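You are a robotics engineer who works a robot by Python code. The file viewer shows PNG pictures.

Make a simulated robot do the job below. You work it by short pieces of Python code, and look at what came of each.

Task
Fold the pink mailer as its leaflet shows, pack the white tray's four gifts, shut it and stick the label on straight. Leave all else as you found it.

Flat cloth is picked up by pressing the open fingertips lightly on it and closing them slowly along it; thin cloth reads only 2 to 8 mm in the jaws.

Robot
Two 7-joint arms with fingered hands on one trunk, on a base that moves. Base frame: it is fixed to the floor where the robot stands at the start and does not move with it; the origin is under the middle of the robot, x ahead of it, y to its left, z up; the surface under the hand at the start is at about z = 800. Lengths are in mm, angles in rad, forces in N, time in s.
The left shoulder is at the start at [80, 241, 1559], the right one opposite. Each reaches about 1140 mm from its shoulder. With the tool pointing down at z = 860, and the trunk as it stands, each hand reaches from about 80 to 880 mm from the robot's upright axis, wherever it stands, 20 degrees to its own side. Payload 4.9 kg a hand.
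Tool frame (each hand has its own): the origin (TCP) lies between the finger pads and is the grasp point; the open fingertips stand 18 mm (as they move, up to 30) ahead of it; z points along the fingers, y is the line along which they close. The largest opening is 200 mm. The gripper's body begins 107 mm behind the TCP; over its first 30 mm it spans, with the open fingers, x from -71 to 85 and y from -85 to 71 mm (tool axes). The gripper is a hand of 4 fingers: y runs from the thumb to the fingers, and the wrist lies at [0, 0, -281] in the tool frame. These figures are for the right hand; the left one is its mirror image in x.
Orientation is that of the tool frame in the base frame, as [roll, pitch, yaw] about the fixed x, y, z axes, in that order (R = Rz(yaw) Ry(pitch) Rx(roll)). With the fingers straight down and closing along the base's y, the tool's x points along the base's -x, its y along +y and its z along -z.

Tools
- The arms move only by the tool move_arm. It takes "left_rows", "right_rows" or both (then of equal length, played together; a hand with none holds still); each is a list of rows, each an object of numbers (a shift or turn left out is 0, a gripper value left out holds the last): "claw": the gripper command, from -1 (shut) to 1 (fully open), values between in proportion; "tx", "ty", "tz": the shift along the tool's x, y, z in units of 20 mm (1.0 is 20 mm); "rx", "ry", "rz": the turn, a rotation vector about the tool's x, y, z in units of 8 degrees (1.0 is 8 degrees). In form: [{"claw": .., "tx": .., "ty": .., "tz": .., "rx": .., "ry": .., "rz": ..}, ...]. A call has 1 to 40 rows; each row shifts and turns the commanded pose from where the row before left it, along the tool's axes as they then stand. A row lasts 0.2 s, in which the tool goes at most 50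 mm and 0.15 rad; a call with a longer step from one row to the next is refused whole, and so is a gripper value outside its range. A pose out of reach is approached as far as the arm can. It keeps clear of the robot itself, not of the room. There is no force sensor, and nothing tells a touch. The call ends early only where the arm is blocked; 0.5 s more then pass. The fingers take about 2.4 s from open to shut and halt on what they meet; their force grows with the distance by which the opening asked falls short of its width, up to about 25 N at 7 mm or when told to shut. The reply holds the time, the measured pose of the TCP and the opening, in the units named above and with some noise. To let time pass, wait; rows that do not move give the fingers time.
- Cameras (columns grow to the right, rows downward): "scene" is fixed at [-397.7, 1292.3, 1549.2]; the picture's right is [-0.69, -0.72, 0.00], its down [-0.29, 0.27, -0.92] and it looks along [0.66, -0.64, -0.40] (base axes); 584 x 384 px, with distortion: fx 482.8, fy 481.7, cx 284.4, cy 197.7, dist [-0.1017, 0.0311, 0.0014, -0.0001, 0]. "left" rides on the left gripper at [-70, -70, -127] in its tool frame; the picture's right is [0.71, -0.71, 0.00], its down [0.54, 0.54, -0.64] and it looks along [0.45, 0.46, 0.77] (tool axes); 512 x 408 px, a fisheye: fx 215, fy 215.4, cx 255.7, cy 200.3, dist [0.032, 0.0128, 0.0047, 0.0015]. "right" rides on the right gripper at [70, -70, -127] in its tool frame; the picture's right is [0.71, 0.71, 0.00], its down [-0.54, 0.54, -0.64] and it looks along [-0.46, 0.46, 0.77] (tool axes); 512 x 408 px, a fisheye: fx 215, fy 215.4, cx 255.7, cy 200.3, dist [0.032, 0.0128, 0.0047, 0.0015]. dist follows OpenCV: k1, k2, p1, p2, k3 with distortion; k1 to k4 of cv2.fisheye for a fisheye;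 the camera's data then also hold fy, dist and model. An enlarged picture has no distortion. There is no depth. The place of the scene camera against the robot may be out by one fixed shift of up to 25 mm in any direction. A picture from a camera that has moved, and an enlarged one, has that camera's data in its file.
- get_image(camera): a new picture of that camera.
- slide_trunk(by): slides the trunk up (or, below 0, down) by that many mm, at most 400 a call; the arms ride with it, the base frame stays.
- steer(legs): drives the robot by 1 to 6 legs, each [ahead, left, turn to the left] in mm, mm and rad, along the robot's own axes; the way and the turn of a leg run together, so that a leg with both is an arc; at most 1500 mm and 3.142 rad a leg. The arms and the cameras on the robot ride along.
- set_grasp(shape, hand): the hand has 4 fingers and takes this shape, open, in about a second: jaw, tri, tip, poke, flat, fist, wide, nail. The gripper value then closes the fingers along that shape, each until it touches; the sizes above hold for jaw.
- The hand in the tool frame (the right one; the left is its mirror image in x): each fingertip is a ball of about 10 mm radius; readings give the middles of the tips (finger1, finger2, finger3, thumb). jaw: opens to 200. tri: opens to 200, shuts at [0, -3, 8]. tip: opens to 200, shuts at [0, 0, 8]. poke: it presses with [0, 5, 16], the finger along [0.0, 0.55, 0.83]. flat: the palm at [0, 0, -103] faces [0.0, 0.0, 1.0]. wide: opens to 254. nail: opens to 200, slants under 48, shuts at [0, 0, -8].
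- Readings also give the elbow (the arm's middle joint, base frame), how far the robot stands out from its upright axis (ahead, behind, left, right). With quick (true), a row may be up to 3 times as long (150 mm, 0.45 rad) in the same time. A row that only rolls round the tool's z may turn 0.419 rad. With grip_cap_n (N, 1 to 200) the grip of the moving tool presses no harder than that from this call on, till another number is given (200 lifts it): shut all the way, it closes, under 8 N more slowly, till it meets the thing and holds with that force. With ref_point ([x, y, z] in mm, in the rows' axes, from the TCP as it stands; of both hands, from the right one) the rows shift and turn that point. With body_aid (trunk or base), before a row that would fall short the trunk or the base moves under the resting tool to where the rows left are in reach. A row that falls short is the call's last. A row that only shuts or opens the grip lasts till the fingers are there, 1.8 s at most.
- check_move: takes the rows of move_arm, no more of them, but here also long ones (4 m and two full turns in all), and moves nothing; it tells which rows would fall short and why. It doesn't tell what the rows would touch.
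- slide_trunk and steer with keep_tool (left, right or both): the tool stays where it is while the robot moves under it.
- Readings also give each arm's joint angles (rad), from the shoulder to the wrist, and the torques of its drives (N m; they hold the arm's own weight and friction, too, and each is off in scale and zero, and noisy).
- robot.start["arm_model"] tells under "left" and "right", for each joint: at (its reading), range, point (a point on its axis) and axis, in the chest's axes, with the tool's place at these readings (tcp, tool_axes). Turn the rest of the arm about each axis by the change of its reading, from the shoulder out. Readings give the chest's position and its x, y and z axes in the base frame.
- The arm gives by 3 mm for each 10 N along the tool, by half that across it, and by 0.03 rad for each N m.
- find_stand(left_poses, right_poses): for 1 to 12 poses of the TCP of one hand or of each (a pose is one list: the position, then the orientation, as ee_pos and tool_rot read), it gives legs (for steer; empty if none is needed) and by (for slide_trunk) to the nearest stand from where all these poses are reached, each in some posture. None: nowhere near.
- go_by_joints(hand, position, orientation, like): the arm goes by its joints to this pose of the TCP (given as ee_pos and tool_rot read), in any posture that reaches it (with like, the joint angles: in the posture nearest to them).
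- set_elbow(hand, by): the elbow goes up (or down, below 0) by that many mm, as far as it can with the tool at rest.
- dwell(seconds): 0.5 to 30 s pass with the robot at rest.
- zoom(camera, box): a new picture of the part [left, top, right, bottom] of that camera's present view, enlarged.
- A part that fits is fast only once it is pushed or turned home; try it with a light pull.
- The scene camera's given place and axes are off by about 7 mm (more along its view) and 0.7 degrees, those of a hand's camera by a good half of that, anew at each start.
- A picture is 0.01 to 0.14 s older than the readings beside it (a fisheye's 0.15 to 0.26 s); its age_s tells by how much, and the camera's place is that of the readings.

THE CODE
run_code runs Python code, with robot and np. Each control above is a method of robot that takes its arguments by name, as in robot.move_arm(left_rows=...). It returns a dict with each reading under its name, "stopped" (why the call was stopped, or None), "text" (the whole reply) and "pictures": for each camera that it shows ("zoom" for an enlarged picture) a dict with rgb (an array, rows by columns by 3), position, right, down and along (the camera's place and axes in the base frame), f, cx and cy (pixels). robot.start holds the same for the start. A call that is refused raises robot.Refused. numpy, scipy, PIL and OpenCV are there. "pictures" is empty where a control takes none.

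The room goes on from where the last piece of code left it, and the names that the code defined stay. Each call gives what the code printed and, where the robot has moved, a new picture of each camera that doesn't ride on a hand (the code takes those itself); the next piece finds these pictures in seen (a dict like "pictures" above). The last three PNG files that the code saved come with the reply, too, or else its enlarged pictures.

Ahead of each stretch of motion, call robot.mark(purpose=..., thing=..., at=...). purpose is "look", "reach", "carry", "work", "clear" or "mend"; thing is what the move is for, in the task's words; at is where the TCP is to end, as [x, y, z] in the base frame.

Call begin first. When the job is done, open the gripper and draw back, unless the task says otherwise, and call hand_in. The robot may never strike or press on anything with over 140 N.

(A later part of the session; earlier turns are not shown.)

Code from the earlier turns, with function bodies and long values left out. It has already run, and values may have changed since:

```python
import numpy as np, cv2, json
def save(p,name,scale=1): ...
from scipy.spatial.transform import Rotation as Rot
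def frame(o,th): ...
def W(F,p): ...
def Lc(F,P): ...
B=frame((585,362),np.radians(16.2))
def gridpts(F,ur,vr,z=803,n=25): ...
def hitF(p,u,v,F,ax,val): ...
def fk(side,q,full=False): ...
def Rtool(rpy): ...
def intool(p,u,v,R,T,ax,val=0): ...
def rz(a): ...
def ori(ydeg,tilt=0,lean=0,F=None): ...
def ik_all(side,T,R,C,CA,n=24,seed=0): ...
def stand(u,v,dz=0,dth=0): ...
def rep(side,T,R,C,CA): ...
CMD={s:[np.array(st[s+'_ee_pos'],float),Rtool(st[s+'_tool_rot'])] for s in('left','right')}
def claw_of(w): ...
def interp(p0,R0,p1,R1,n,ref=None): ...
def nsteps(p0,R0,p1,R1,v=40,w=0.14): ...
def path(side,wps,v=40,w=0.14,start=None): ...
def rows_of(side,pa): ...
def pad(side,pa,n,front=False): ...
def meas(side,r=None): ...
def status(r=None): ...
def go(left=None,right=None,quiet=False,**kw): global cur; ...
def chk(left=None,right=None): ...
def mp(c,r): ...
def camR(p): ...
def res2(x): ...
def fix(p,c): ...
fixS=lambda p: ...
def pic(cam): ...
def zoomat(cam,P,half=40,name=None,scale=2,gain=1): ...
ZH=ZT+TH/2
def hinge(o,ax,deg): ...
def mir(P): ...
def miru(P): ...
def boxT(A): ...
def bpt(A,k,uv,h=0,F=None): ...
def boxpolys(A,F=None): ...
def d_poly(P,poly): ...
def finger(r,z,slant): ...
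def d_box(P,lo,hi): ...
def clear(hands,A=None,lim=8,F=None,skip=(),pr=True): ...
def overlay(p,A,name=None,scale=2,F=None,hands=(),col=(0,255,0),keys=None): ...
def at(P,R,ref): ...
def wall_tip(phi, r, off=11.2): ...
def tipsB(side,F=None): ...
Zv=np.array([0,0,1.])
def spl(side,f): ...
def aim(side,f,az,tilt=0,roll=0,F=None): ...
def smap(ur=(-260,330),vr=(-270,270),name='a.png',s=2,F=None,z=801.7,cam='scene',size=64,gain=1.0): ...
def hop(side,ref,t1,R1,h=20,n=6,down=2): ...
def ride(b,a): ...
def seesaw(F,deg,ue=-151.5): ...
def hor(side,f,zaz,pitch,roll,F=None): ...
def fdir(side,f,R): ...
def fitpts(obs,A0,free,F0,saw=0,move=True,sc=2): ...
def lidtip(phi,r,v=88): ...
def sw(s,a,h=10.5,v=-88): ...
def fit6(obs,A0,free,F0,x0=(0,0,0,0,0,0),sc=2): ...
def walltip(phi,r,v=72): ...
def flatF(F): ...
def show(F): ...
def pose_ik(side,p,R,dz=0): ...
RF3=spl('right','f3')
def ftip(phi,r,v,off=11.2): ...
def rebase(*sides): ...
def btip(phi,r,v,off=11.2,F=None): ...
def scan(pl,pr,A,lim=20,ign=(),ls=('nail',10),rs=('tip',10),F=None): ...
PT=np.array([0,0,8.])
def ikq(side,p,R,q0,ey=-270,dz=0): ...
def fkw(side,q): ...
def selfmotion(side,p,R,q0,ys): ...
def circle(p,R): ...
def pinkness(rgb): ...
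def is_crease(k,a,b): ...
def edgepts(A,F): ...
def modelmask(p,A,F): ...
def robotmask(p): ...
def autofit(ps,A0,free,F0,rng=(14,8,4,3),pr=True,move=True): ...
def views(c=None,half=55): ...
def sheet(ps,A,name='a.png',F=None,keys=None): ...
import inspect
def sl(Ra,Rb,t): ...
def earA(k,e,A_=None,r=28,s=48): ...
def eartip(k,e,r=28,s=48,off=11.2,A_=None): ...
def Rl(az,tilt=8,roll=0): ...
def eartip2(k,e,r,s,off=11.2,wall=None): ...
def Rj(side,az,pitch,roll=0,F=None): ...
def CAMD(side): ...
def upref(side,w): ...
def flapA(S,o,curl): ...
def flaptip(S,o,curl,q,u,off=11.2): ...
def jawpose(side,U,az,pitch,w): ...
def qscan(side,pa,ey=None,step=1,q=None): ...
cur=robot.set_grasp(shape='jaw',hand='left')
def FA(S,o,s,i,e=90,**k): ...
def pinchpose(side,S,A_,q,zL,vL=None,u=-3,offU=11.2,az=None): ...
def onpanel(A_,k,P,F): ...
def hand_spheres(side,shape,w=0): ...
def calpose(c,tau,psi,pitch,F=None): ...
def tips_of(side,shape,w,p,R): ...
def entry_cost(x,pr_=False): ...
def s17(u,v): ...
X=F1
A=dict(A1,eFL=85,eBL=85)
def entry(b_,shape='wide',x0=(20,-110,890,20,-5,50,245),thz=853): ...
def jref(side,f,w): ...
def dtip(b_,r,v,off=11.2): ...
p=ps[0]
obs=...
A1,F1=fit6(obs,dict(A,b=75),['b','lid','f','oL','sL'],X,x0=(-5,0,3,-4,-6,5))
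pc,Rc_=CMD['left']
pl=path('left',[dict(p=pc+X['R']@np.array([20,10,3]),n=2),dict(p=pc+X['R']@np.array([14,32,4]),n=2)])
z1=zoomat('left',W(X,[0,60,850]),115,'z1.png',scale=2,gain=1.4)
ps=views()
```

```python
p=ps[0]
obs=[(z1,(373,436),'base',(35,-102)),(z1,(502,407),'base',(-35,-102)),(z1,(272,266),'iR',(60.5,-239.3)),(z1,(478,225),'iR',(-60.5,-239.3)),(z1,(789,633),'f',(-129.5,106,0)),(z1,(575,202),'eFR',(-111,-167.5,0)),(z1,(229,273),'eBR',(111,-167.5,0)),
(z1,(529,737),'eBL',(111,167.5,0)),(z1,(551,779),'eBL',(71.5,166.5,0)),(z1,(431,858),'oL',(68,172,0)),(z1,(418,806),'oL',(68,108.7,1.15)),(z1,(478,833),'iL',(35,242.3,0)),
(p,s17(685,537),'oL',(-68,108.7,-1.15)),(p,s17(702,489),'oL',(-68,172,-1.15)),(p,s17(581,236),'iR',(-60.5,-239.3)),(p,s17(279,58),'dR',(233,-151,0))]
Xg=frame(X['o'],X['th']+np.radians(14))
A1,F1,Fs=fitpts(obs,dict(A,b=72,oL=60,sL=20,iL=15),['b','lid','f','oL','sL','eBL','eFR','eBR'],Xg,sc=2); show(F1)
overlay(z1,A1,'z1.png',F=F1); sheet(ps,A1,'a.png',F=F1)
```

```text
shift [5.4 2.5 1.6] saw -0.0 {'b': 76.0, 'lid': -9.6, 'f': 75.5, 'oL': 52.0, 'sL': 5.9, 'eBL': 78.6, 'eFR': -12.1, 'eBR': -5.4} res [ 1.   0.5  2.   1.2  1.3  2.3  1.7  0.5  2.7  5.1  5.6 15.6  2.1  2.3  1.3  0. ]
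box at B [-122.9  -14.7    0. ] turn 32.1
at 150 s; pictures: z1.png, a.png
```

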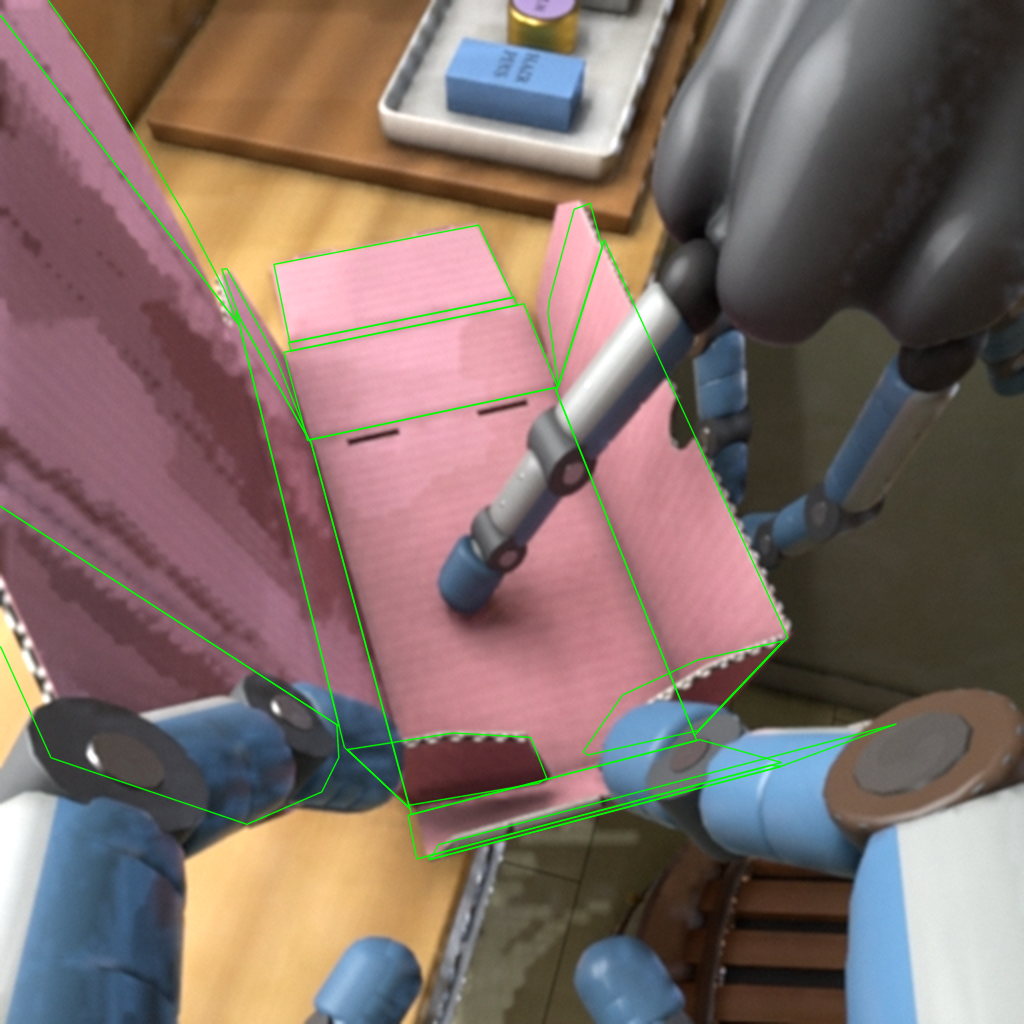

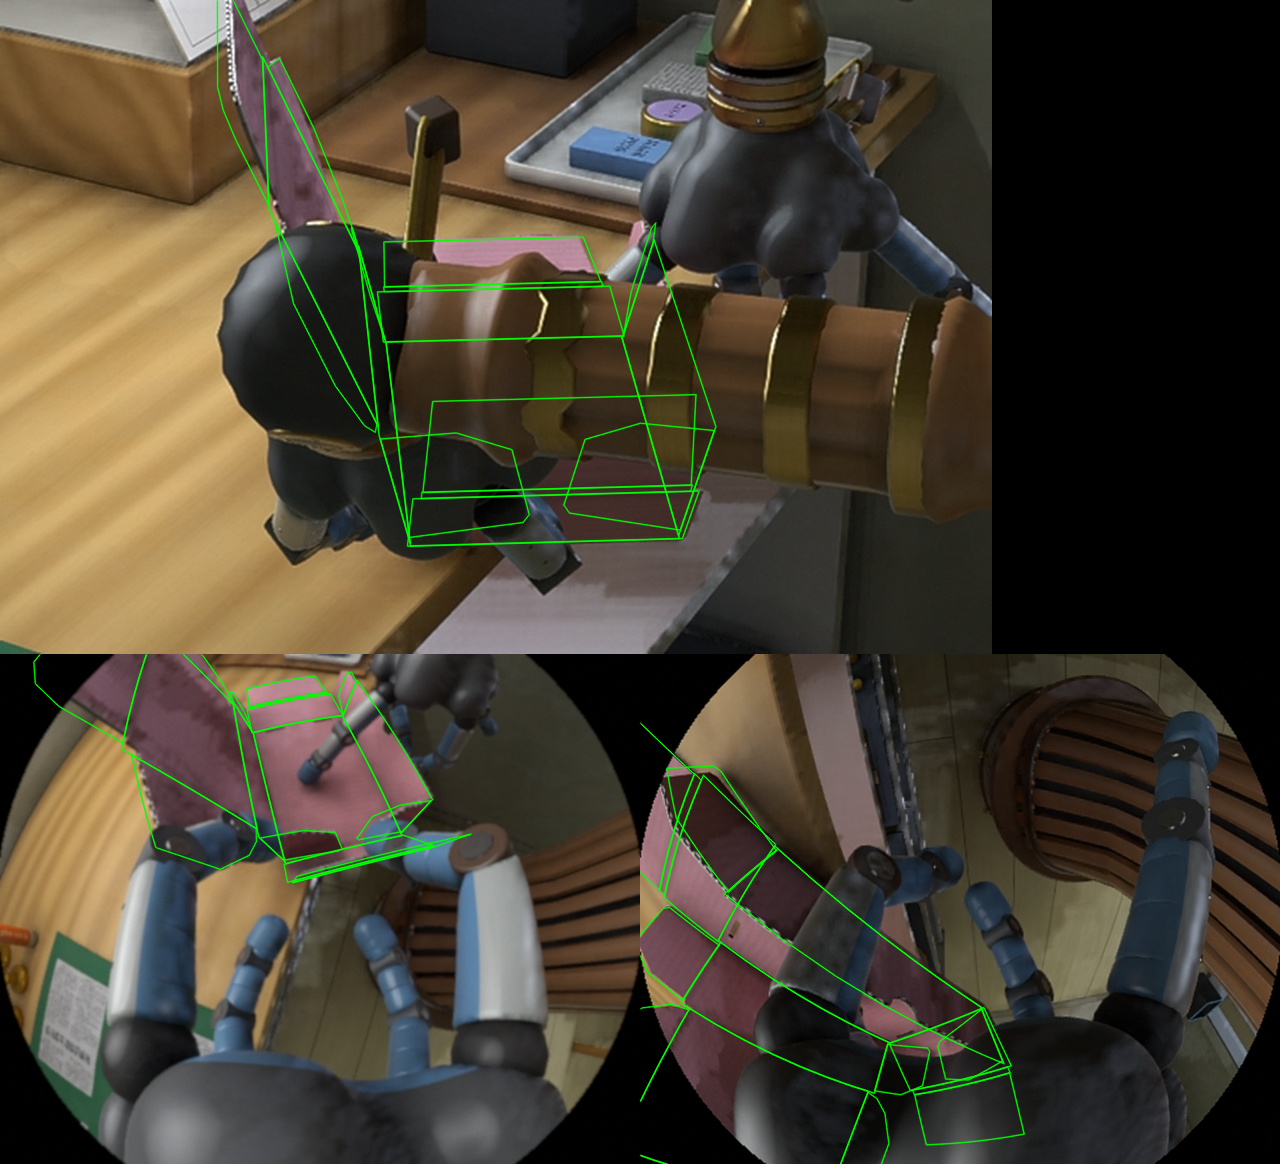

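```python
X=F1; A=dict(A1,eFL=78,sL=12,iL=9,eFR=-6,eBR=-4,b=73,lid=-2,oL=54)
def arcF(F,Rr,deg):
    c=W(F,[0,-Rr,0]); Q=Rot.from_euler('z',-deg,degrees=True).as_matrix()
    return frame(c+Q@(F['o']-c),F['th']-np.radians(deg))
X2=arcF(X,250,17); show(X2)
rebase('left'); pc,Rc_=CMD['right']
def pushpose(F,gap=0,z=828):
    R=aim('right','f3',0,5,0,F); return at(W(F,[-99-gap,0,z]),R,PT),R
for F_ in (X,):
    p_,R=pushpose(F_); clear([('right','tip',105,p_,R)],A,lim=16,F=F_)
wr=[dict(p=pc+26*Zv,n=2,g=30)]
p_,R=pushpose(X,10); wr.append(dict(p=p_,R=R,n=4,g=105,g0=30))
p_,R=pushpose(X,0); wr.append(dict(p=p_,R=R,n=1))
Fs_=[X]*7
for d in np.linspace(0,17,7)[1:]:
    F_=arcF(X,250,d); p_,R=pushpose(F_); wr.append(dict(p=p_,R=R,n=1)); Fs_.append(F_)
pr=path('right',wr)
R2=Rj('left',-90,32,F=X2); p2=at(W(X2,[-3,218,922]),R2,upref('left',72))
pl=path('left',[dict(p=CMD['left'][0]+X['R']@np.array([5,38,22]),n=3),dict(p=p2+20*Zv,R=R2,n=7),dict(p=p2,n=3)])
ws=[20,30,49,68,86,105]+[105]*7
for i,(a,b_,F_) in enumerate(zip(pl,pr,Fs_)):
    print(i,clear([('left','jaw',72,a[0],a[1]),('right','tip',ws[i],b_[0],b_[1])],A,lim=14,F=F_,pr=False)[:5])
chk(pl,pr)
```

```text
box at B [-55.2  14.9   0. ] turn 15.1
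[(1.2, 'r:th.mid', 'f')]
0 [(-1.3, 'r:f3.tip', 'base'), (1.0, 'r:f3.tip', 'table')]
1 [(11.7, 'r:f3.tip', 'base'), (14.0, 'r:f3.tip', 'table')]
2 []
3 []
4 []
5 [(11.0, 'r:th.mid', 'f')]
6 [(1.2, 'r:th.mid', 'f')]
7 [(1.2, 'r:th.mid', 'f')]
8 [(1.2, 'r:f2.mid', 'f')]
9 [(1.2, 'r:th.mid', 'f')]
10 [(1.2, 'r:f2.mid', 'f')]
11 [(1.2, 'r:th.mid', 'f')]
12 [(1.2, 'r:f2.mid', 'f')]
every row is in reach
left fingertips at the last pose, as now bent (base frame): [[439.0, 562.0, 922.0], [422.0, 593.0, 867.0], [366.0, 559.0, 867.0], [384.0, 529.0, 922.0]]
right fingertips at the last pose, as now bent (base frame): [[322.0, 236.0, 861.0], [436.0, 324.0, 829.0], [572.0, 390.0, 840.0], [452.0, 298.0, 829.0]]
at 150 s; pictures: scene
```

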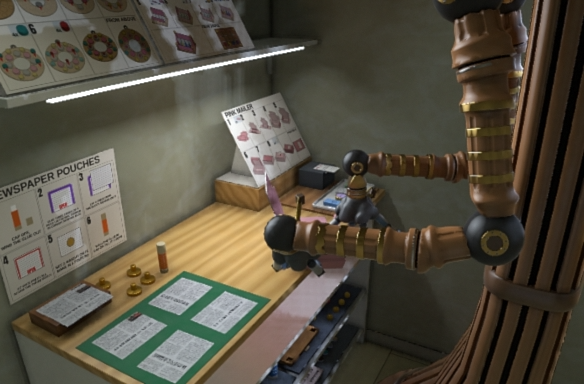

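```python
pr=pad('right',pr,len(pr)+2,front=True)
robot.mark(purpose='mend',thing='pink mailer: back onto the table',at=[float(x) for x in pr[-1][0]])
go(pl,pr)
z1=zoomat('left',W(X2,[0,40,850]),115,'z1.png',scale=2,gain=1.3)
ps=views(W(X2,[20,0,860])); sheet(ps,A,'a.png',F=X2)
```

```text
t 153.8 stopped: None
left B [-121.2  247.7  900. ] err [-0.1 -0.1  1.3] [ 0.4 -0.   0.1] w 72.1 tips [[-44.8, -1.7, 7.8], [0.0, 46.1, 7.6], [46.1, -0.5, 8.2], [-0.2, -46.0, 7.8]] 
    q [-0.487, -0.122, 0.988, 1.59, 1.087, -1.74, 0.614] tq [-1.17, 3.69, 2.29, 12.03, 1.77, -0.4, 0.41] elbow [-546.  275. 1113.]
right B [-149.8   -8.9  837. ] err [0.2 1.8 1. ] [-0.2 -0.   0.1] w 105.3 tips [[144.9, 0.5, -12.5], [0.3, 62.4, 8.1], [-145.6, -0.3, -12.9], [0.1, -62.3, 7.5]] 
    q [-0.335, 0.047, -0.227, 1.635, 0.033, -1.763, -1.274] tq [1.07, 15.43, 1.6, 15.15, -0.71, -0.28, 0.14] elbow [-480. -225. 1114.]
at 154 s; pictures: scene, z1.png, a.png
```

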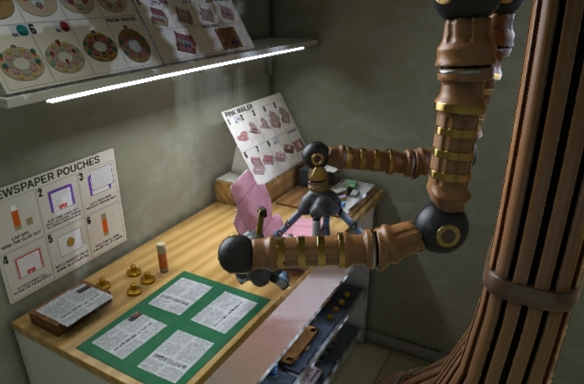

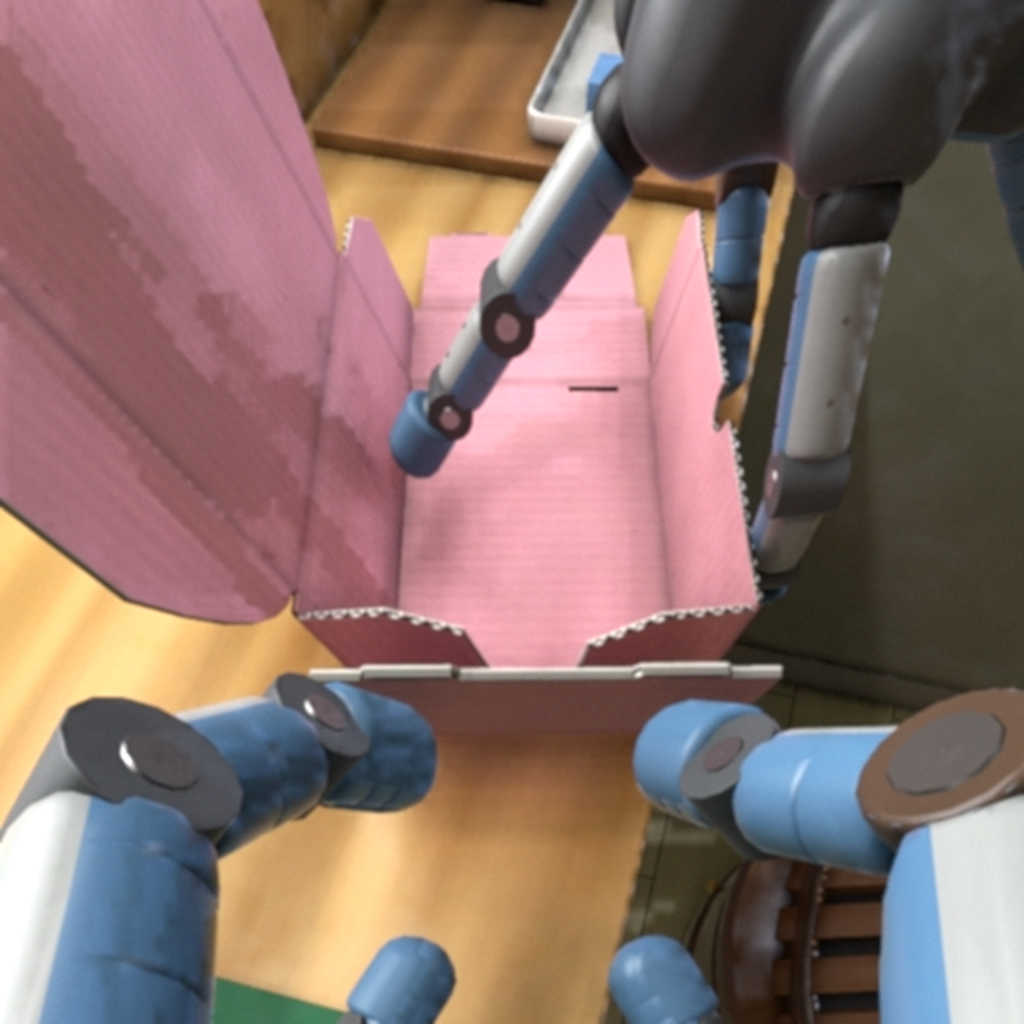

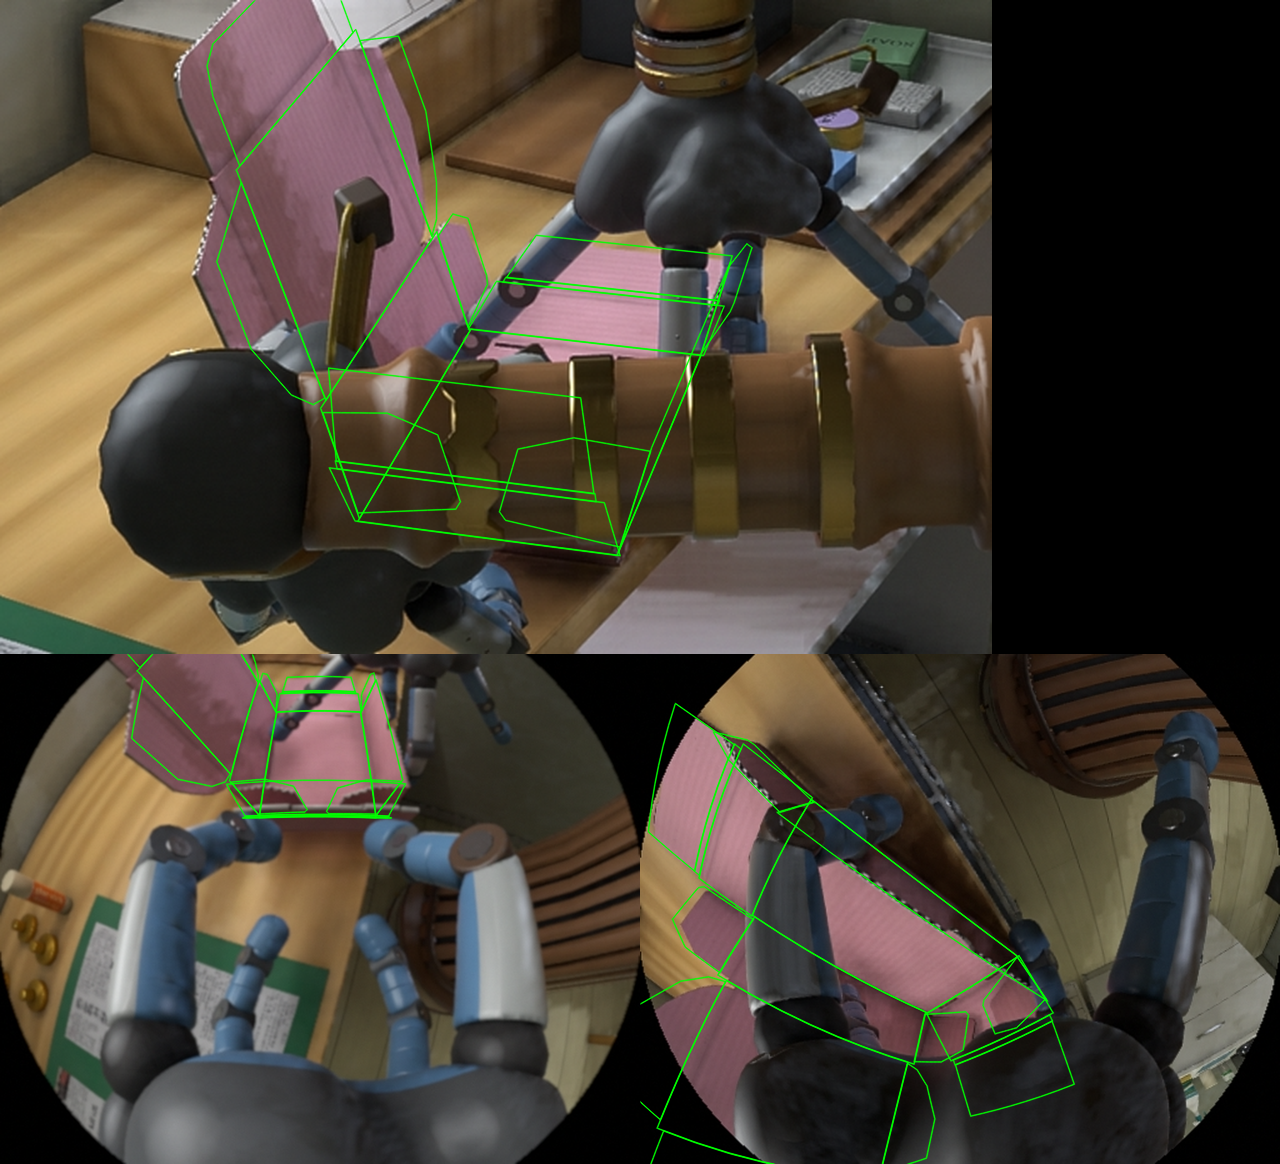

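```python
p=ps[0]
obs=[(z1,(593,388),'base',(-35,-102)),(z1,(430,237),'iR',(60.5,-239.3)),(z1,(626,237),'iR',(-60.5,-239.3)),(z1,(758,606),'f',(-129.5,106,0)),(z1,(296,610),'b',(129.7,106,0)),(z1,(697,211),'eFR',(-111,-167.5,0)),(z1,(352,217),'eBR',(111,-167.5,0)),
(z1,(465,631),'eBL',(111,167.5,0)),(z1,(588,646),'eFL',(-111,167.5,0)),(z1,(308,676),'iL',(60.5,239.3,0)),(z1,(783,671),'iL',(-60.5,239.3,0)),(z1,(130,600),'dL',(186,151,0)),
(p,s17(619,561),'oL',(-68,108.7,-1.15)),(p,s17(193,275),'dL',(233,151,0)),(p,s17(378,45),'dR',(233,-151,0))]
A1,F1,Fs=fitpts(obs,A,['b','lid','f','oL','sL','eBL','eFL','eFR','eBR','dL'],X2,sc=2); show(F1)
overlay(z1,A1,'z1.png',F=F1)
```

```text
shift [-6.4  6.7  0.4] saw 0.0 {'b': 70.7, 'lid': -5.7, 'f': 75.5, 'oL': 59.9, 'sL': -10.3, 'eBL': 77.5, 'eFL': 74.5, 'eFR': -9.5, 'eBR': -10.6, 'dL': -0.3} res [1.  2.  2.3 0.8 0.7 3.  3.4 0.5 0.  1.7 2.3 1.5 4.5 1.7 1.5]
box at B [-61.5  21.5   0. ] turn 15.5
at 154 s; pictures: z1.png
```

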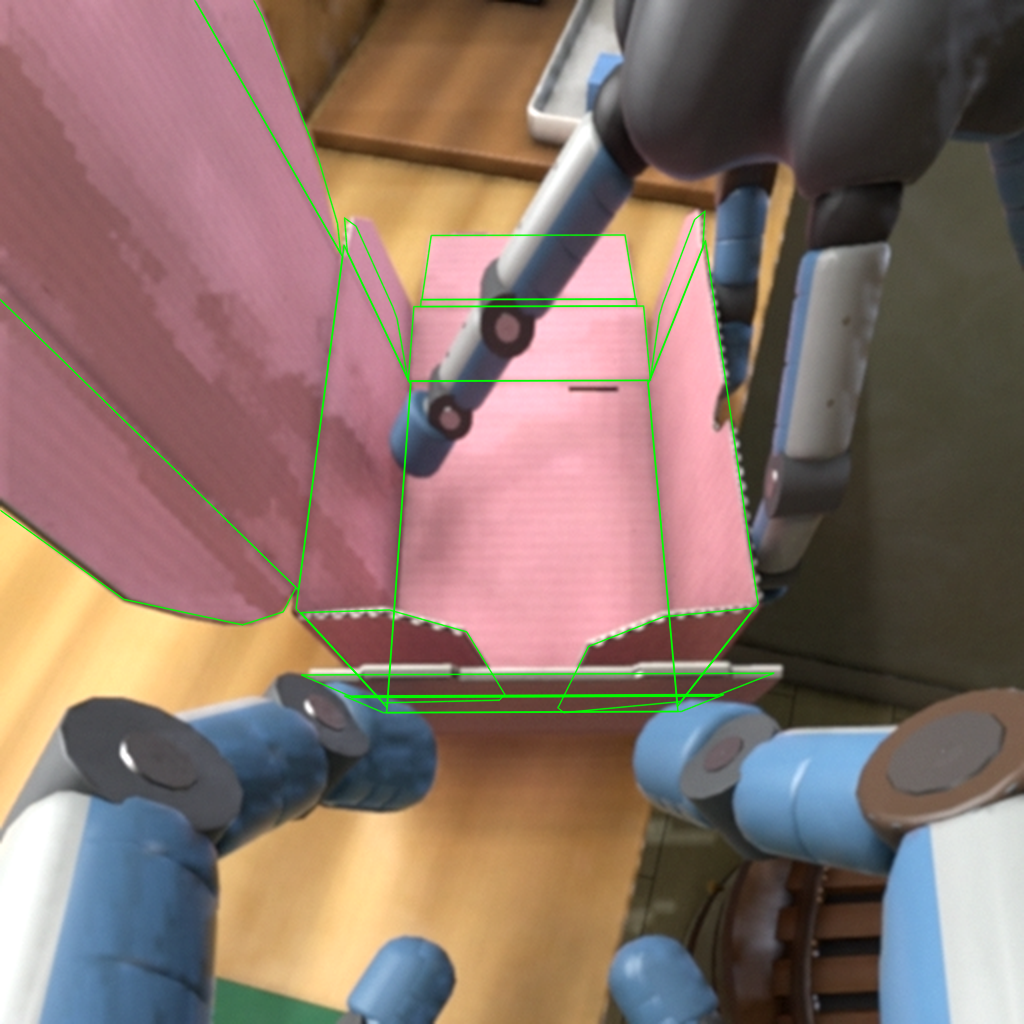

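```python
X=F1; A=dict(A1,oL=52,sL=12,iL=9); rebase('left','right')
Rpin=aim('right','f3',0,-4,0)
pr=path('right',[dict(p=at(W(X,[8,-5,832]),Rpin,RF3),R=Rpin,ref=RF3,n=4,g=40,g0=105),dict(p=at(W(X,[3,-5,815]),Rpin,RF3),n=1,g=25),dict(p=at(W(X,[0,-5,797]),Rpin,RF3),n=2,g=10)])
ROLL=[(52,12,9,56,20,None,None,26,80,4),(65,12,9,56,11.2,None,None,30,90,2),(78,12,9,56,11.2,None,None,34,96,1),(87,15,11,57,11.2,None,None,38,100,1),(91,22,18,57,11.2,55,135,0,0,1),(91,28,24,55,11.2,52,127,0,0,1),(90,34,30,52,11.2,48,123,0,0,1)]
wps=[];AA=[]
for o,s,i,q,off,zL,vL,pt,w,n in ROLL:
    A_=FA('L',o,s,i,e=max(77,min(90,77+(o-58)*.42)))
    if zL is None: p_,R=jawpose('left',bpt(A_,'iL',(-2,178.3+q),-off),-90,pt,w)
    else: p_,R,w,pt,U,L=pinchpose('left','L',A_,q,zL,vL,u=-2)
    wps.append(dict(p=p_,R=R,g=w,n=n)); print(o,s+i,round(w),round(pt),[x for x in clear([('left','jaw',w,p_,R),('right','tip',10,*pr[-1][:2])],A_,lim=10,pr=False) if not x[1].startswith('r:f3.tip')])
pl=path('left',wps); pl=pad('left',pl,len(pl)+3,front=True)
scan(None,pr,A,lim=12,ls=('jaw',72),rs=('tip',40),ign=('r:f3.tip',))
rows=rows_of('left',pl); print(len(rows),max(np.linalg.norm([r['tx'],r['ty'],r['tz']])*20 for r in rows),max(np.linalg.norm([r['rx'],r['ry'],r['rz']])*8 for r in rows))
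chk(pl,pr)
```

```text
52 21 80 26 [(-10.9, 'r:f3.dist', 'base'), (-5.8, 'r:f3.prox', 'f'), (8.8, 'l:f1.tip', 'iL')]
65 21 90 30 [(-10.9, 'r:f3.dist', 'base'), (-5.8, 'r:f3.prox', 'f'), (0.1, 'l:f1.tip', 'iL')]
78 21 96 34 [(-10.9, 'r:f3.dist', 'base'), (-5.8, 'r:f3.prox', 'f'), (0.1, 'l:f1.tip', 'iL')]
87 26 100 38 [(-10.9, 'r:f3.dist', 'base'), (-5.8, 'r:f3.prox', 'f'), (0.1, 'l:f1.tip', 'iL')]
91 40 103 42 [(-10.9, 'r:f3.dist', 'base'), (-5.8, 'r:f3.prox', 'f'), (0.1, 'l:f1.tip', 'iL')]
91 52 98 45 [(-10.9, 'r:f3.dist', 'base'), (-5.8, 'r:f3.prox', 'f'), (0.1, 'l:th.tip', 'iL'), (8.1, 'l:f3.tip', 'oL')]
90 64 93 48 [(-10.9, 'r:f3.dist', 'base'), (-5.8, 'r:f3.prox', 'f'), (0.1, 'l:th.tip', 'iL'), (3.1, 'l:f3.tip', 'oL'), (6.3, 'l:f2.tip', 'eBL'), (6.3, 'l:f3.tip', 'eFL'), (9.7, 'l:f2.dist', 'sL')]
7 rows [(-10.9, 'row6', 'r:f3.dist', 'base'), (-5.8, 'row6', 'r:f3.prox', 'f'), (7.0, 'row0', 'r:f2.mid', 'f'), (9.9, 'row1', 'r:th.tip', 'table')]
14 25.5272083248928 4.459992652489966
every row is in reach
left fingertips at the last pose, as now bent (base frame): [[510.0, 440.0, 897.0], [484.0, 482.0, 853.0], [429.0, 448.0, 853.0], [455.0, 406.0, 896.0]]
right fingertips at the last pose, as now bent (base frame): [[278.0, 208.0, 776.0], [369.0, 338.0, 767.0], [524.0, 362.0, 798.0], [435.0, 233.0, 766.0]]
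at 154 s; pictures: scene
```

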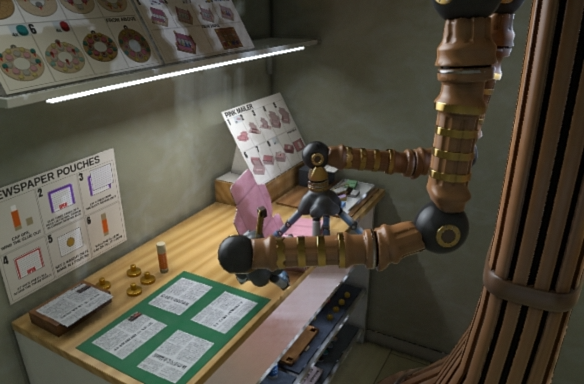

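```python
Rpin=aim('right','f3',0,-2,0)
pr=path('right',[dict(p=at(W(X,[14,-5,836]),Rpin,RF3),R=Rpin,ref=RF3,n=4,g=40,g0=105),dict(p=at(W(X,[10,-5,816]),Rpin,RF3),n=1,g=25),dict(p=at(W(X,[7,-5,797]),Rpin,RF3),n=2,g=10)])
scan(None,pr,A,lim=12,ls=('jaw',72),rs=('tip',40),ign=('r:f3.tip','r:f3.dist'))
robot.mark(purpose='work',thing='pink mailer: left inner wall',at=[float(x) for x in pl[-1][0]])
go(pl,pr)
print(tipsB('right')[2],tipsB('left'))
z1=zoomat('left',W(X,[0,95,865]),112,'z1.png',scale=2,gain=1.4)
z2=zoomat('scene',W(X,[20,105,860]),34,'z2.png',scale=2,gain=1.5)
overlay(z1,FA('L',90,34,30),'z3.png')
```

```text
7 rows [(3.3, 'row6', 'r:f3.prox', 'f'), (5.5, 'row0', 'r:f2.mid', 'f')]
t 157.1 stopped: None
left B [-91.5 117.2 881.7] err [-1.7  1.3  0.4] [-0.3 -0.4  0.1] w 86.0 tips [[-46.8, 0.1, 5.5], [-0.2, 47.7, 7.4], [47.8, -0.2, 6.9], [0.0, -52.0, 7.0]] 
    q [-0.607, -0.182, 0.658, 1.761, 0.827, -1.442, 0.99] tq [-1.58, 6.57, 2.19, 11.26, 1.39, 0.2, 0.39] elbow [-558.  278. 1112.]
right B [-188.2  -20.3  785.4] err [ 4.  -0.3  5.4] [ 0.7 -2.2  0.4] w 12.5 tips [[115.8, 0.1, 5.6], [-1.0, 6.4, 1.9], [-146.6, 0.6, -14.2], [-0.5, -9.7, 3.9]] 
    q [-0.342, -0.136, -0.23, 1.693, -0.054, -1.489, -1.276] tq [0.46, 3.48, 0.76, 9.19, -0.22, -1.97, 0.23] elbow [-559. -251. 1110.]
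[ 11.8  -4.8 810.5] [[ 29.9  72.1 900. ]
 [ 30.7 120.2 853.8]
 [-37.2 120.4 853.8]
 [-40.1  68.2 901.1]]
at 157 s; pictures: scene, z1.png, z2.png, z3.png
```

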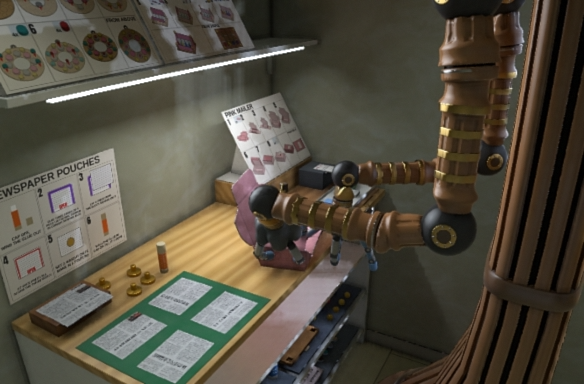

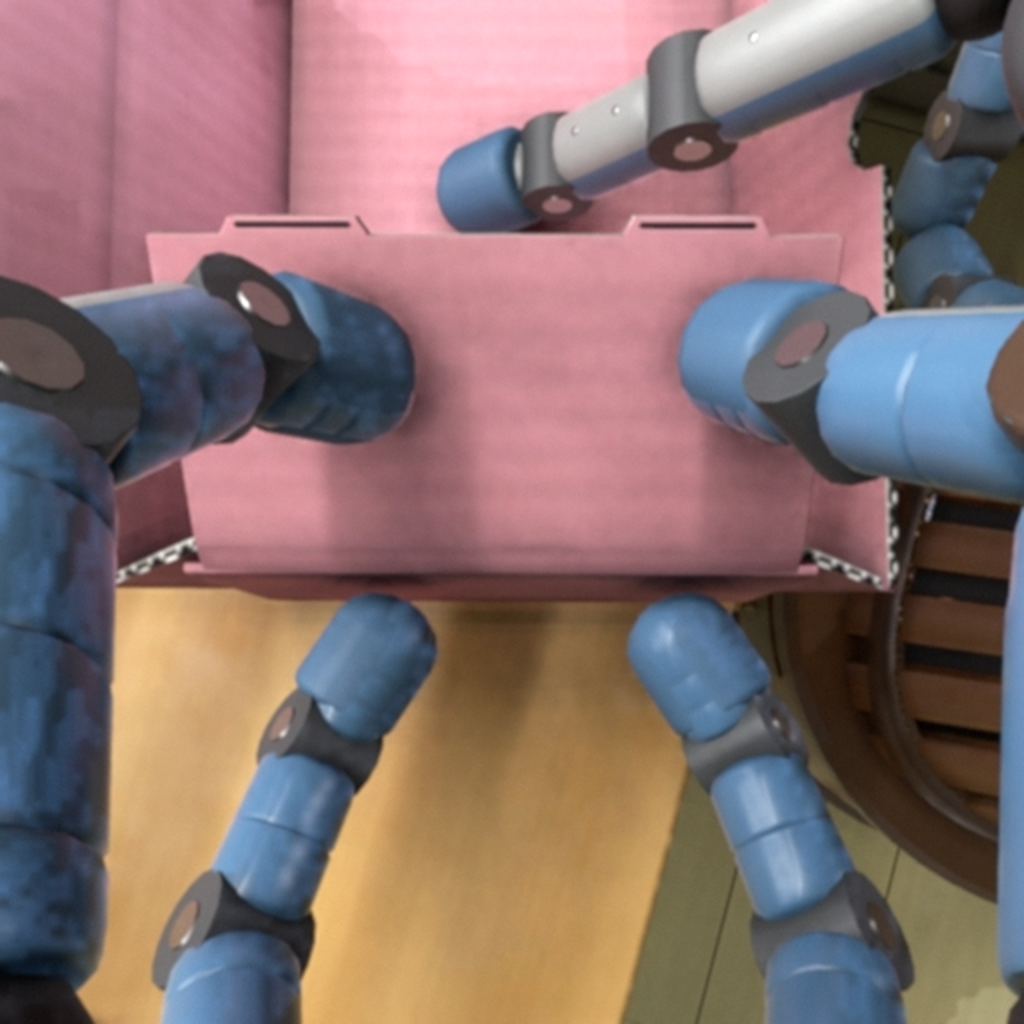

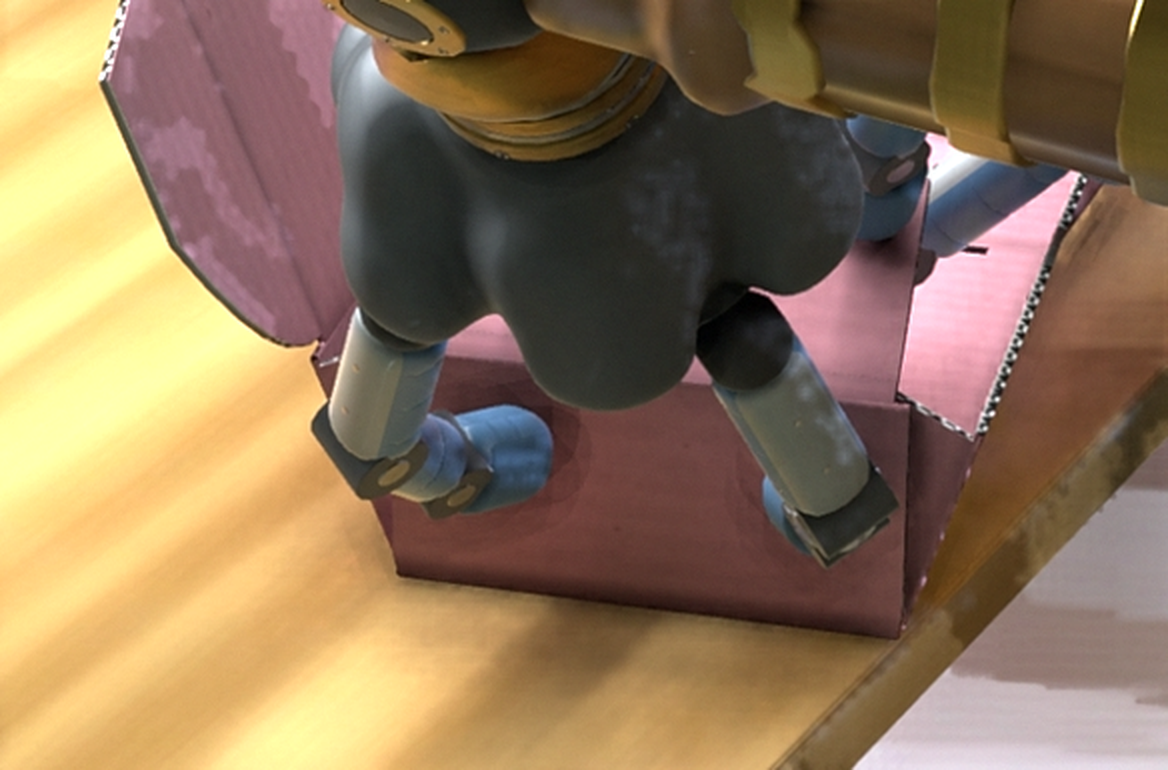

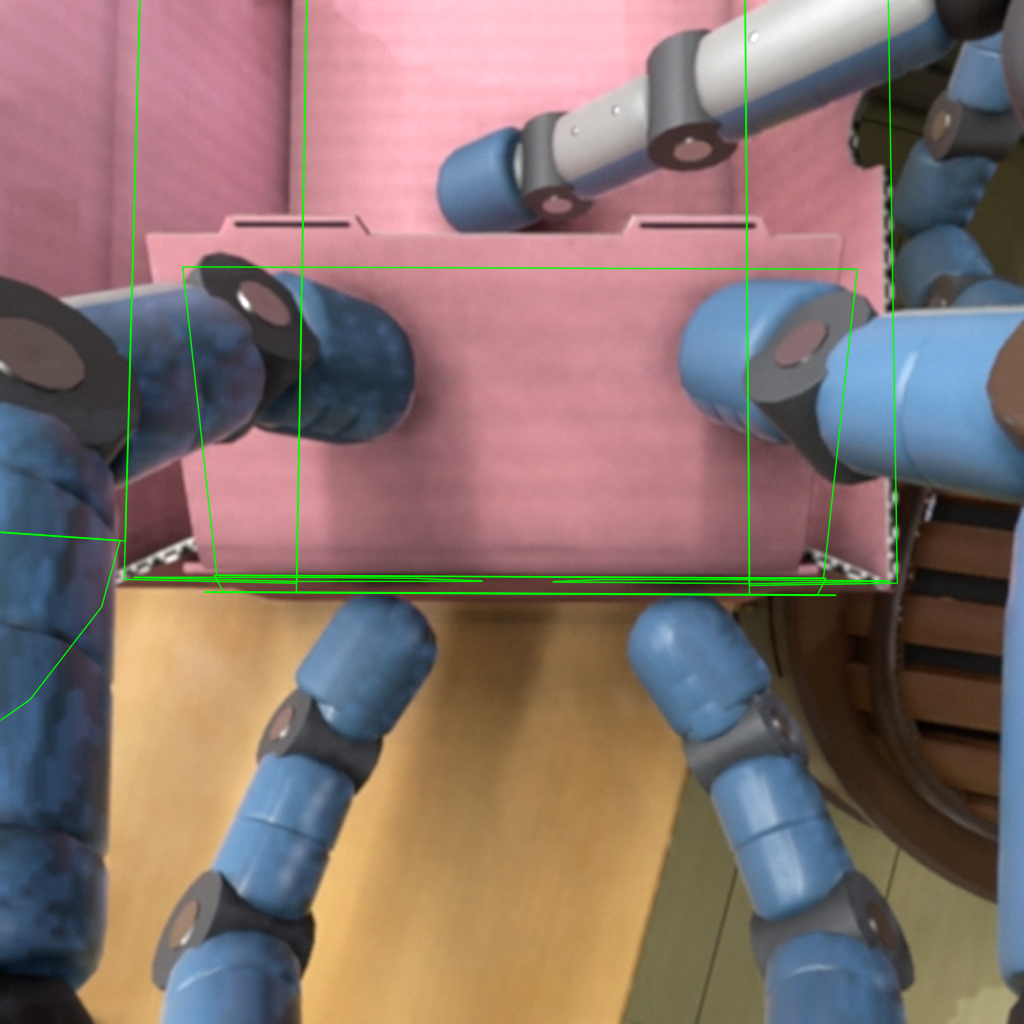

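```python
r_=robot.get_image(camera='left'); print([k for k in r_.keys()]); print(r_['text'][:1500])
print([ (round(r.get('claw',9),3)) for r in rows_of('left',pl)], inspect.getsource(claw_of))
obs=[(z1,(147,235),'iL',(60.5,239.3,-1.15)),(z1,(841,235),'iL',(-60.5,239.3,-1.15)),(z1,(184,570),'oL',(68,172,-1.15)),(z1,(817,571),'oL',(-68,172,-1.15)),(z1,(272,599),'oL',(68,108.7,-1.15)),(z1,(888,587),'f',(-129.5,106,0)),(z1,(113,585),'b',(129.7,106,0)),
(z2,(397,575),'oL',(68,108.7,-1.15)),(z2,(900,638),'oL',(-68,108.7,-1.15)),(z2,(909,405),'oL',(-68,172,-1.15)),(z2,(980,439),'f',(-129.5,106,0)),(z2,(313,355),'b',(129.7,106,0)),(z2,(103,82),'dL',(233,151,0)),(z2,(172,247),'dL',(186,151,0))]
A1,F1,Fs=fitpts(obs,FA('L',97,30,25),['b','lid','f','oL','sL','iL'],X,sc=2); show(F1)
for t in tipsB('left'): print(onpanel(A1,'iL',W(X,t),F1).round(1)-[0,178.3,0], onpanel(A1,'oL',W(X,t),F1).round(1)-[0,108.7,0])
```

```text
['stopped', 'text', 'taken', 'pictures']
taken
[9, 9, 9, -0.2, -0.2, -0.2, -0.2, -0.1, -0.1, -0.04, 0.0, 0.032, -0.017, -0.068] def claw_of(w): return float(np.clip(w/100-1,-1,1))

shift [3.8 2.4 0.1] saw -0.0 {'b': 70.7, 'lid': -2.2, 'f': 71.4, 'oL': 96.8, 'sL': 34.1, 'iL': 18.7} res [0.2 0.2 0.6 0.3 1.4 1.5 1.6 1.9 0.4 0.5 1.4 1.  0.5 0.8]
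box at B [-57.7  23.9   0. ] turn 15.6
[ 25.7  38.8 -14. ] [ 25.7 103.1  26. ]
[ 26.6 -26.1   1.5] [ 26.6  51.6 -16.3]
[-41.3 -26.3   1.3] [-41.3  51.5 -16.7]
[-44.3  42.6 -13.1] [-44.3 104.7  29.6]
at 157 s; pictures: none, as the robot has not moved
```

```python
t=robot.check_move(left_rows=[{}],right_rows=[{}]); print(t['text'])
print(cur['text'][:1800])
pR_=pic('right'); save(pR_,'r.png',2)
```

```text
every row is in reach
left fingertips at the last pose, as now bent (base frame): [[519.0, 440.0, 901.0], [487.0, 489.0, 849.0], [420.0, 448.0, 848.0], [451.0, 397.0, 902.0]]
right fingertips at the last pose, as now bent (base frame): [[310.0, 228.0, 770.0], [404.0, 294.0, 778.0], [531.0, 366.0, 799.0], [412.0, 281.0, 776.0]]
time: 157.1
left_ee_pos: [464.4, 449.0, 881.7]
left_tool_rot: [-2.574, 0.499, 3.059]
left_grip_width: 86.0
left_shape: jaw
left_fingertips: [[-46.8, 0.1, 5.5], [-0.2, 47.7, 7.4], [47.8, -0.2, 6.9], [0.0, -52.0, 7.0]]
left_joint angles: [-0.607, -0.182, 0.658, 1.761, 0.827, -1.442, 0.99]
left_joint torques: [-1.58, 6.57, 2.19, 11.26, 1.39, 0.2, 0.39]
left_elbow: [-28.6, 473.1, 1112.5]
right_ee_pos: [409.9, 290.0, 785.4]
right_tool_rot: [3.141, 0.075, -2.581]
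right_grip_width: 12.5
right_shape: tip
right_fingertips: [[115.8, 0.1, 5.6], [-1.0, 6.4, 1.9], [-146.6, 0.6, -14.2], [-0.5, -9.7, 3.9]]
right_joint angles: [-0.342, -0.136, -0.23, 1.693, -0.054, -1.489, -1.276]
right_joint torques: [0.46, 3.48, 0.76, 9.19, -0.22, -1.97, 0.23]
right_elbow: [118.7, -35.0, 1109.9]
left joints allow a turn about the tool's z of: [4.538, -1.92]
right joints allow a turn about the tool's z of: [4.363, -1.745]
trunk travel left (down, up): [-577.0, 263.0]
robot x, y, heading: [-3.8, 180.0, 0.282]
stands out: [600.0, 300.0, 370.0, 340.0]
chest position: [0.6, 181.8, 1557.9]
chest axes: [[0.9607, 0.2774, -0.0015], [-0.2774, 0.9607, -0.0008], [0.0012, 0.0012, 1.0]]
at 157 s; pictures: scene, r.png
```

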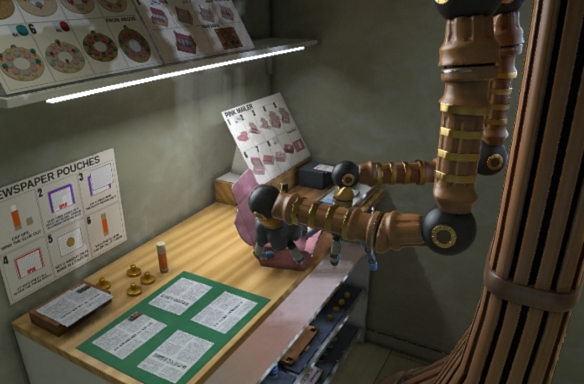

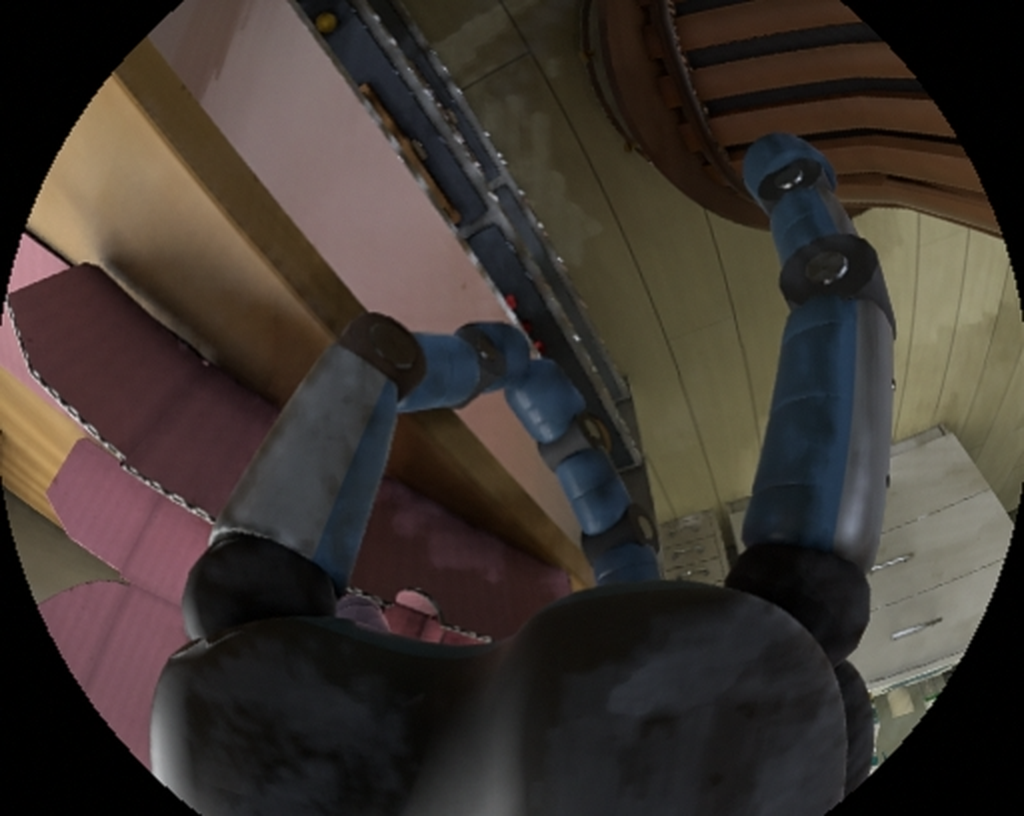

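```python
tl=W(X,tipsB('left')); X=F1; A.update(b=A1['b'],f=A1['f'],lid=A1['lid']); rebase('left')
tlX=Lc(X,tl); U0=(tlX[0]+tlX[3])/2; L0=(tlX[1]+tlX[2])/2; print(U0,L0,np.linalg.norm(U0-L0))
WE=78.; D2=(WE/2+10)*2**.5
def fixedpose(side,S,A_,q,vL,u,w,offU=11.2):
    sg=1 if S=='L' else -1; D2=(w/2+10)*2**.5
    U=Lc(X,bpt(A_,'i'+S,(u,sg*(178.3+q)),-offU)); dv=vL-sg*U[1]; pitch=np.degrees(np.arcsin(min(1,dv/D2)))
    p_,R=jawpose(side,W(X,U),-90*sg,pitch,w); return p_,R,pitch,U,U[2]-D2*np.cos(np.radians(pitch))
wps=[]
for o,s,i,q,vL in [(93,39,31,40,120),(91,41,43,40,120.5),(90,42,55,40,120.5),(90,44,66,40,120.5),(90,46,72,40,120)]:
    A_=FA('L',o,s,i); p_,R,pt,U,zL=fixedpose('left','L',A_,q,vL,-7,WE); wps.append(dict(p=p_,R=R,n=1))
    print(round(pt),U.round(1),round(zL),[x for x in clear([('left','jaw',WE,p_,R),('right','tip',10,*CMD['right'])],dict(A_,b=82),lim=10,pr=False) if not x[1].startswith('r:f3')])
pl=path('left',wps)
rows=rows_of('left',pl); print(len(rows),max(np.linalg.norm([r['tx'],r['ty'],r['tz']])*20 for r in rows),max(np.linalg.norm([r['rx'],r['ry'],r['rz']])*8 for r in rows))
```

```text
[ -9.27957778  68.84776314 900.55      ] [ -7.34349527 118.99451363 853.8       ] 68.58576747401752
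51 [ -7.   66.2 891. ] 847 [(0.0, 'l:f1.tip', 'iL'), (2.6, 'l:f2.tip', 'oL'), (3.3, 'l:f2.tip', 'eBL'), (3.4, 'l:f3.tip', 'eFL')]
54 [ -7.   64.5 883.3] 842 [(0.1, 'l:f1.tip', 'iL'), (1.4, 'l:f3.tip', 'oL'), (3.8, 'l:f2.tip', 'eBL'), (3.9, 'l:f3.tip', 'eFL')]
55 [ -7.   63.4 874.9] 836 [(0.0, 'l:f1.tip', 'iL'), (0.6, 'l:f2.tip', 'oL'), (3.8, 'l:f2.tip', 'eBL'), (3.9, 'l:f3.tip', 'eFL')]
56 [ -7.   62.9 865.3] 827 [(0.0, 'l:f1.tip', 'iL'), (0.6, 'l:f2.tip', 'oL'), (3.8, 'l:f2.tip', 'eBL'), (3.9, 'l:f3.tip', 'eFL'), (32.0, 'th.prox', 'palm')]
54 [ -7.   63.6 859.4] 819 [(0.1, 'l:f3.tip', 'oL'), (0.1, 'l:th.tip', 'iL'), (3.3, 'l:f2.tip', 'eBL'), (3.3, 'l:f3.tip', 'eFL'), (9.7, 'l:f2.tip', 'table'), (32.8, 'th.prox', 'palm')]
5 9.117770655695809 3.1843504420149182
at 157 s; pictures: none, as the robot has not moved
```

```python
robot.mark(purpose='work',thing='pink mailer: left inner wall',at=[float(x) for x in pl[-1][0]])
go(pl,None)
print(tipsB('right')[2],tipsB('left'))
z1=zoomat('left',W(X,[0,90,850]),112,'z1.png',scale=2,gain=1.4)
z2=zoomat('scene',W(X,[20,105,860]),34,'z2.png',scale=2,gain=1.5)
```

```text
t 158.8 stopped: None
left B [-88.3 115.6 857.2] err [ 2.1  0.7 11.4] [-2.3 -0.4 -0.1] w 96.2 tips [[-60.5, -3.3, 7.7], [-0.5, 52.1, 6.6], [51.6, -0.3, 7.3], [0.3, -59.0, 8.4]] 
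    q [-0.668, -0.155, 0.684, 1.71, 0.738, -1.428, 1.011] tq [-3.36, -3.0, 0.03, 0.23, -3.86, -0.33, 0.34] elbow [-545.  272. 1114.]
right B [-188.6  -19.7  785.6] err [3.6 0.3 5.6] [ 0.6 -2.2  0.4] w 10.9 tips [[145.9, 0.5, -13.4], [-0.2, 14.1, 8.1], [-146.6, -0.4, -14.6], [0.0, -14.2, 8.3]] 
    q [-0.342, -0.133, -0.23, 1.688, -0.052, -1.487, -1.278] tq [0.37, 3.33, 0.45, 9.61, -0.35, -1.98, 0.24] elbow [-553. -249. 1110.]
[  7.4  -6.4 811.1] [[ 35.7  56.1 878.6]
 [ 32.4 121.3 829.5]
 [-41.5 120.8 829.4]
 [-46.7  58.7 876.2]]
at 159 s; pictures: scene, z1.png, z2.png
```

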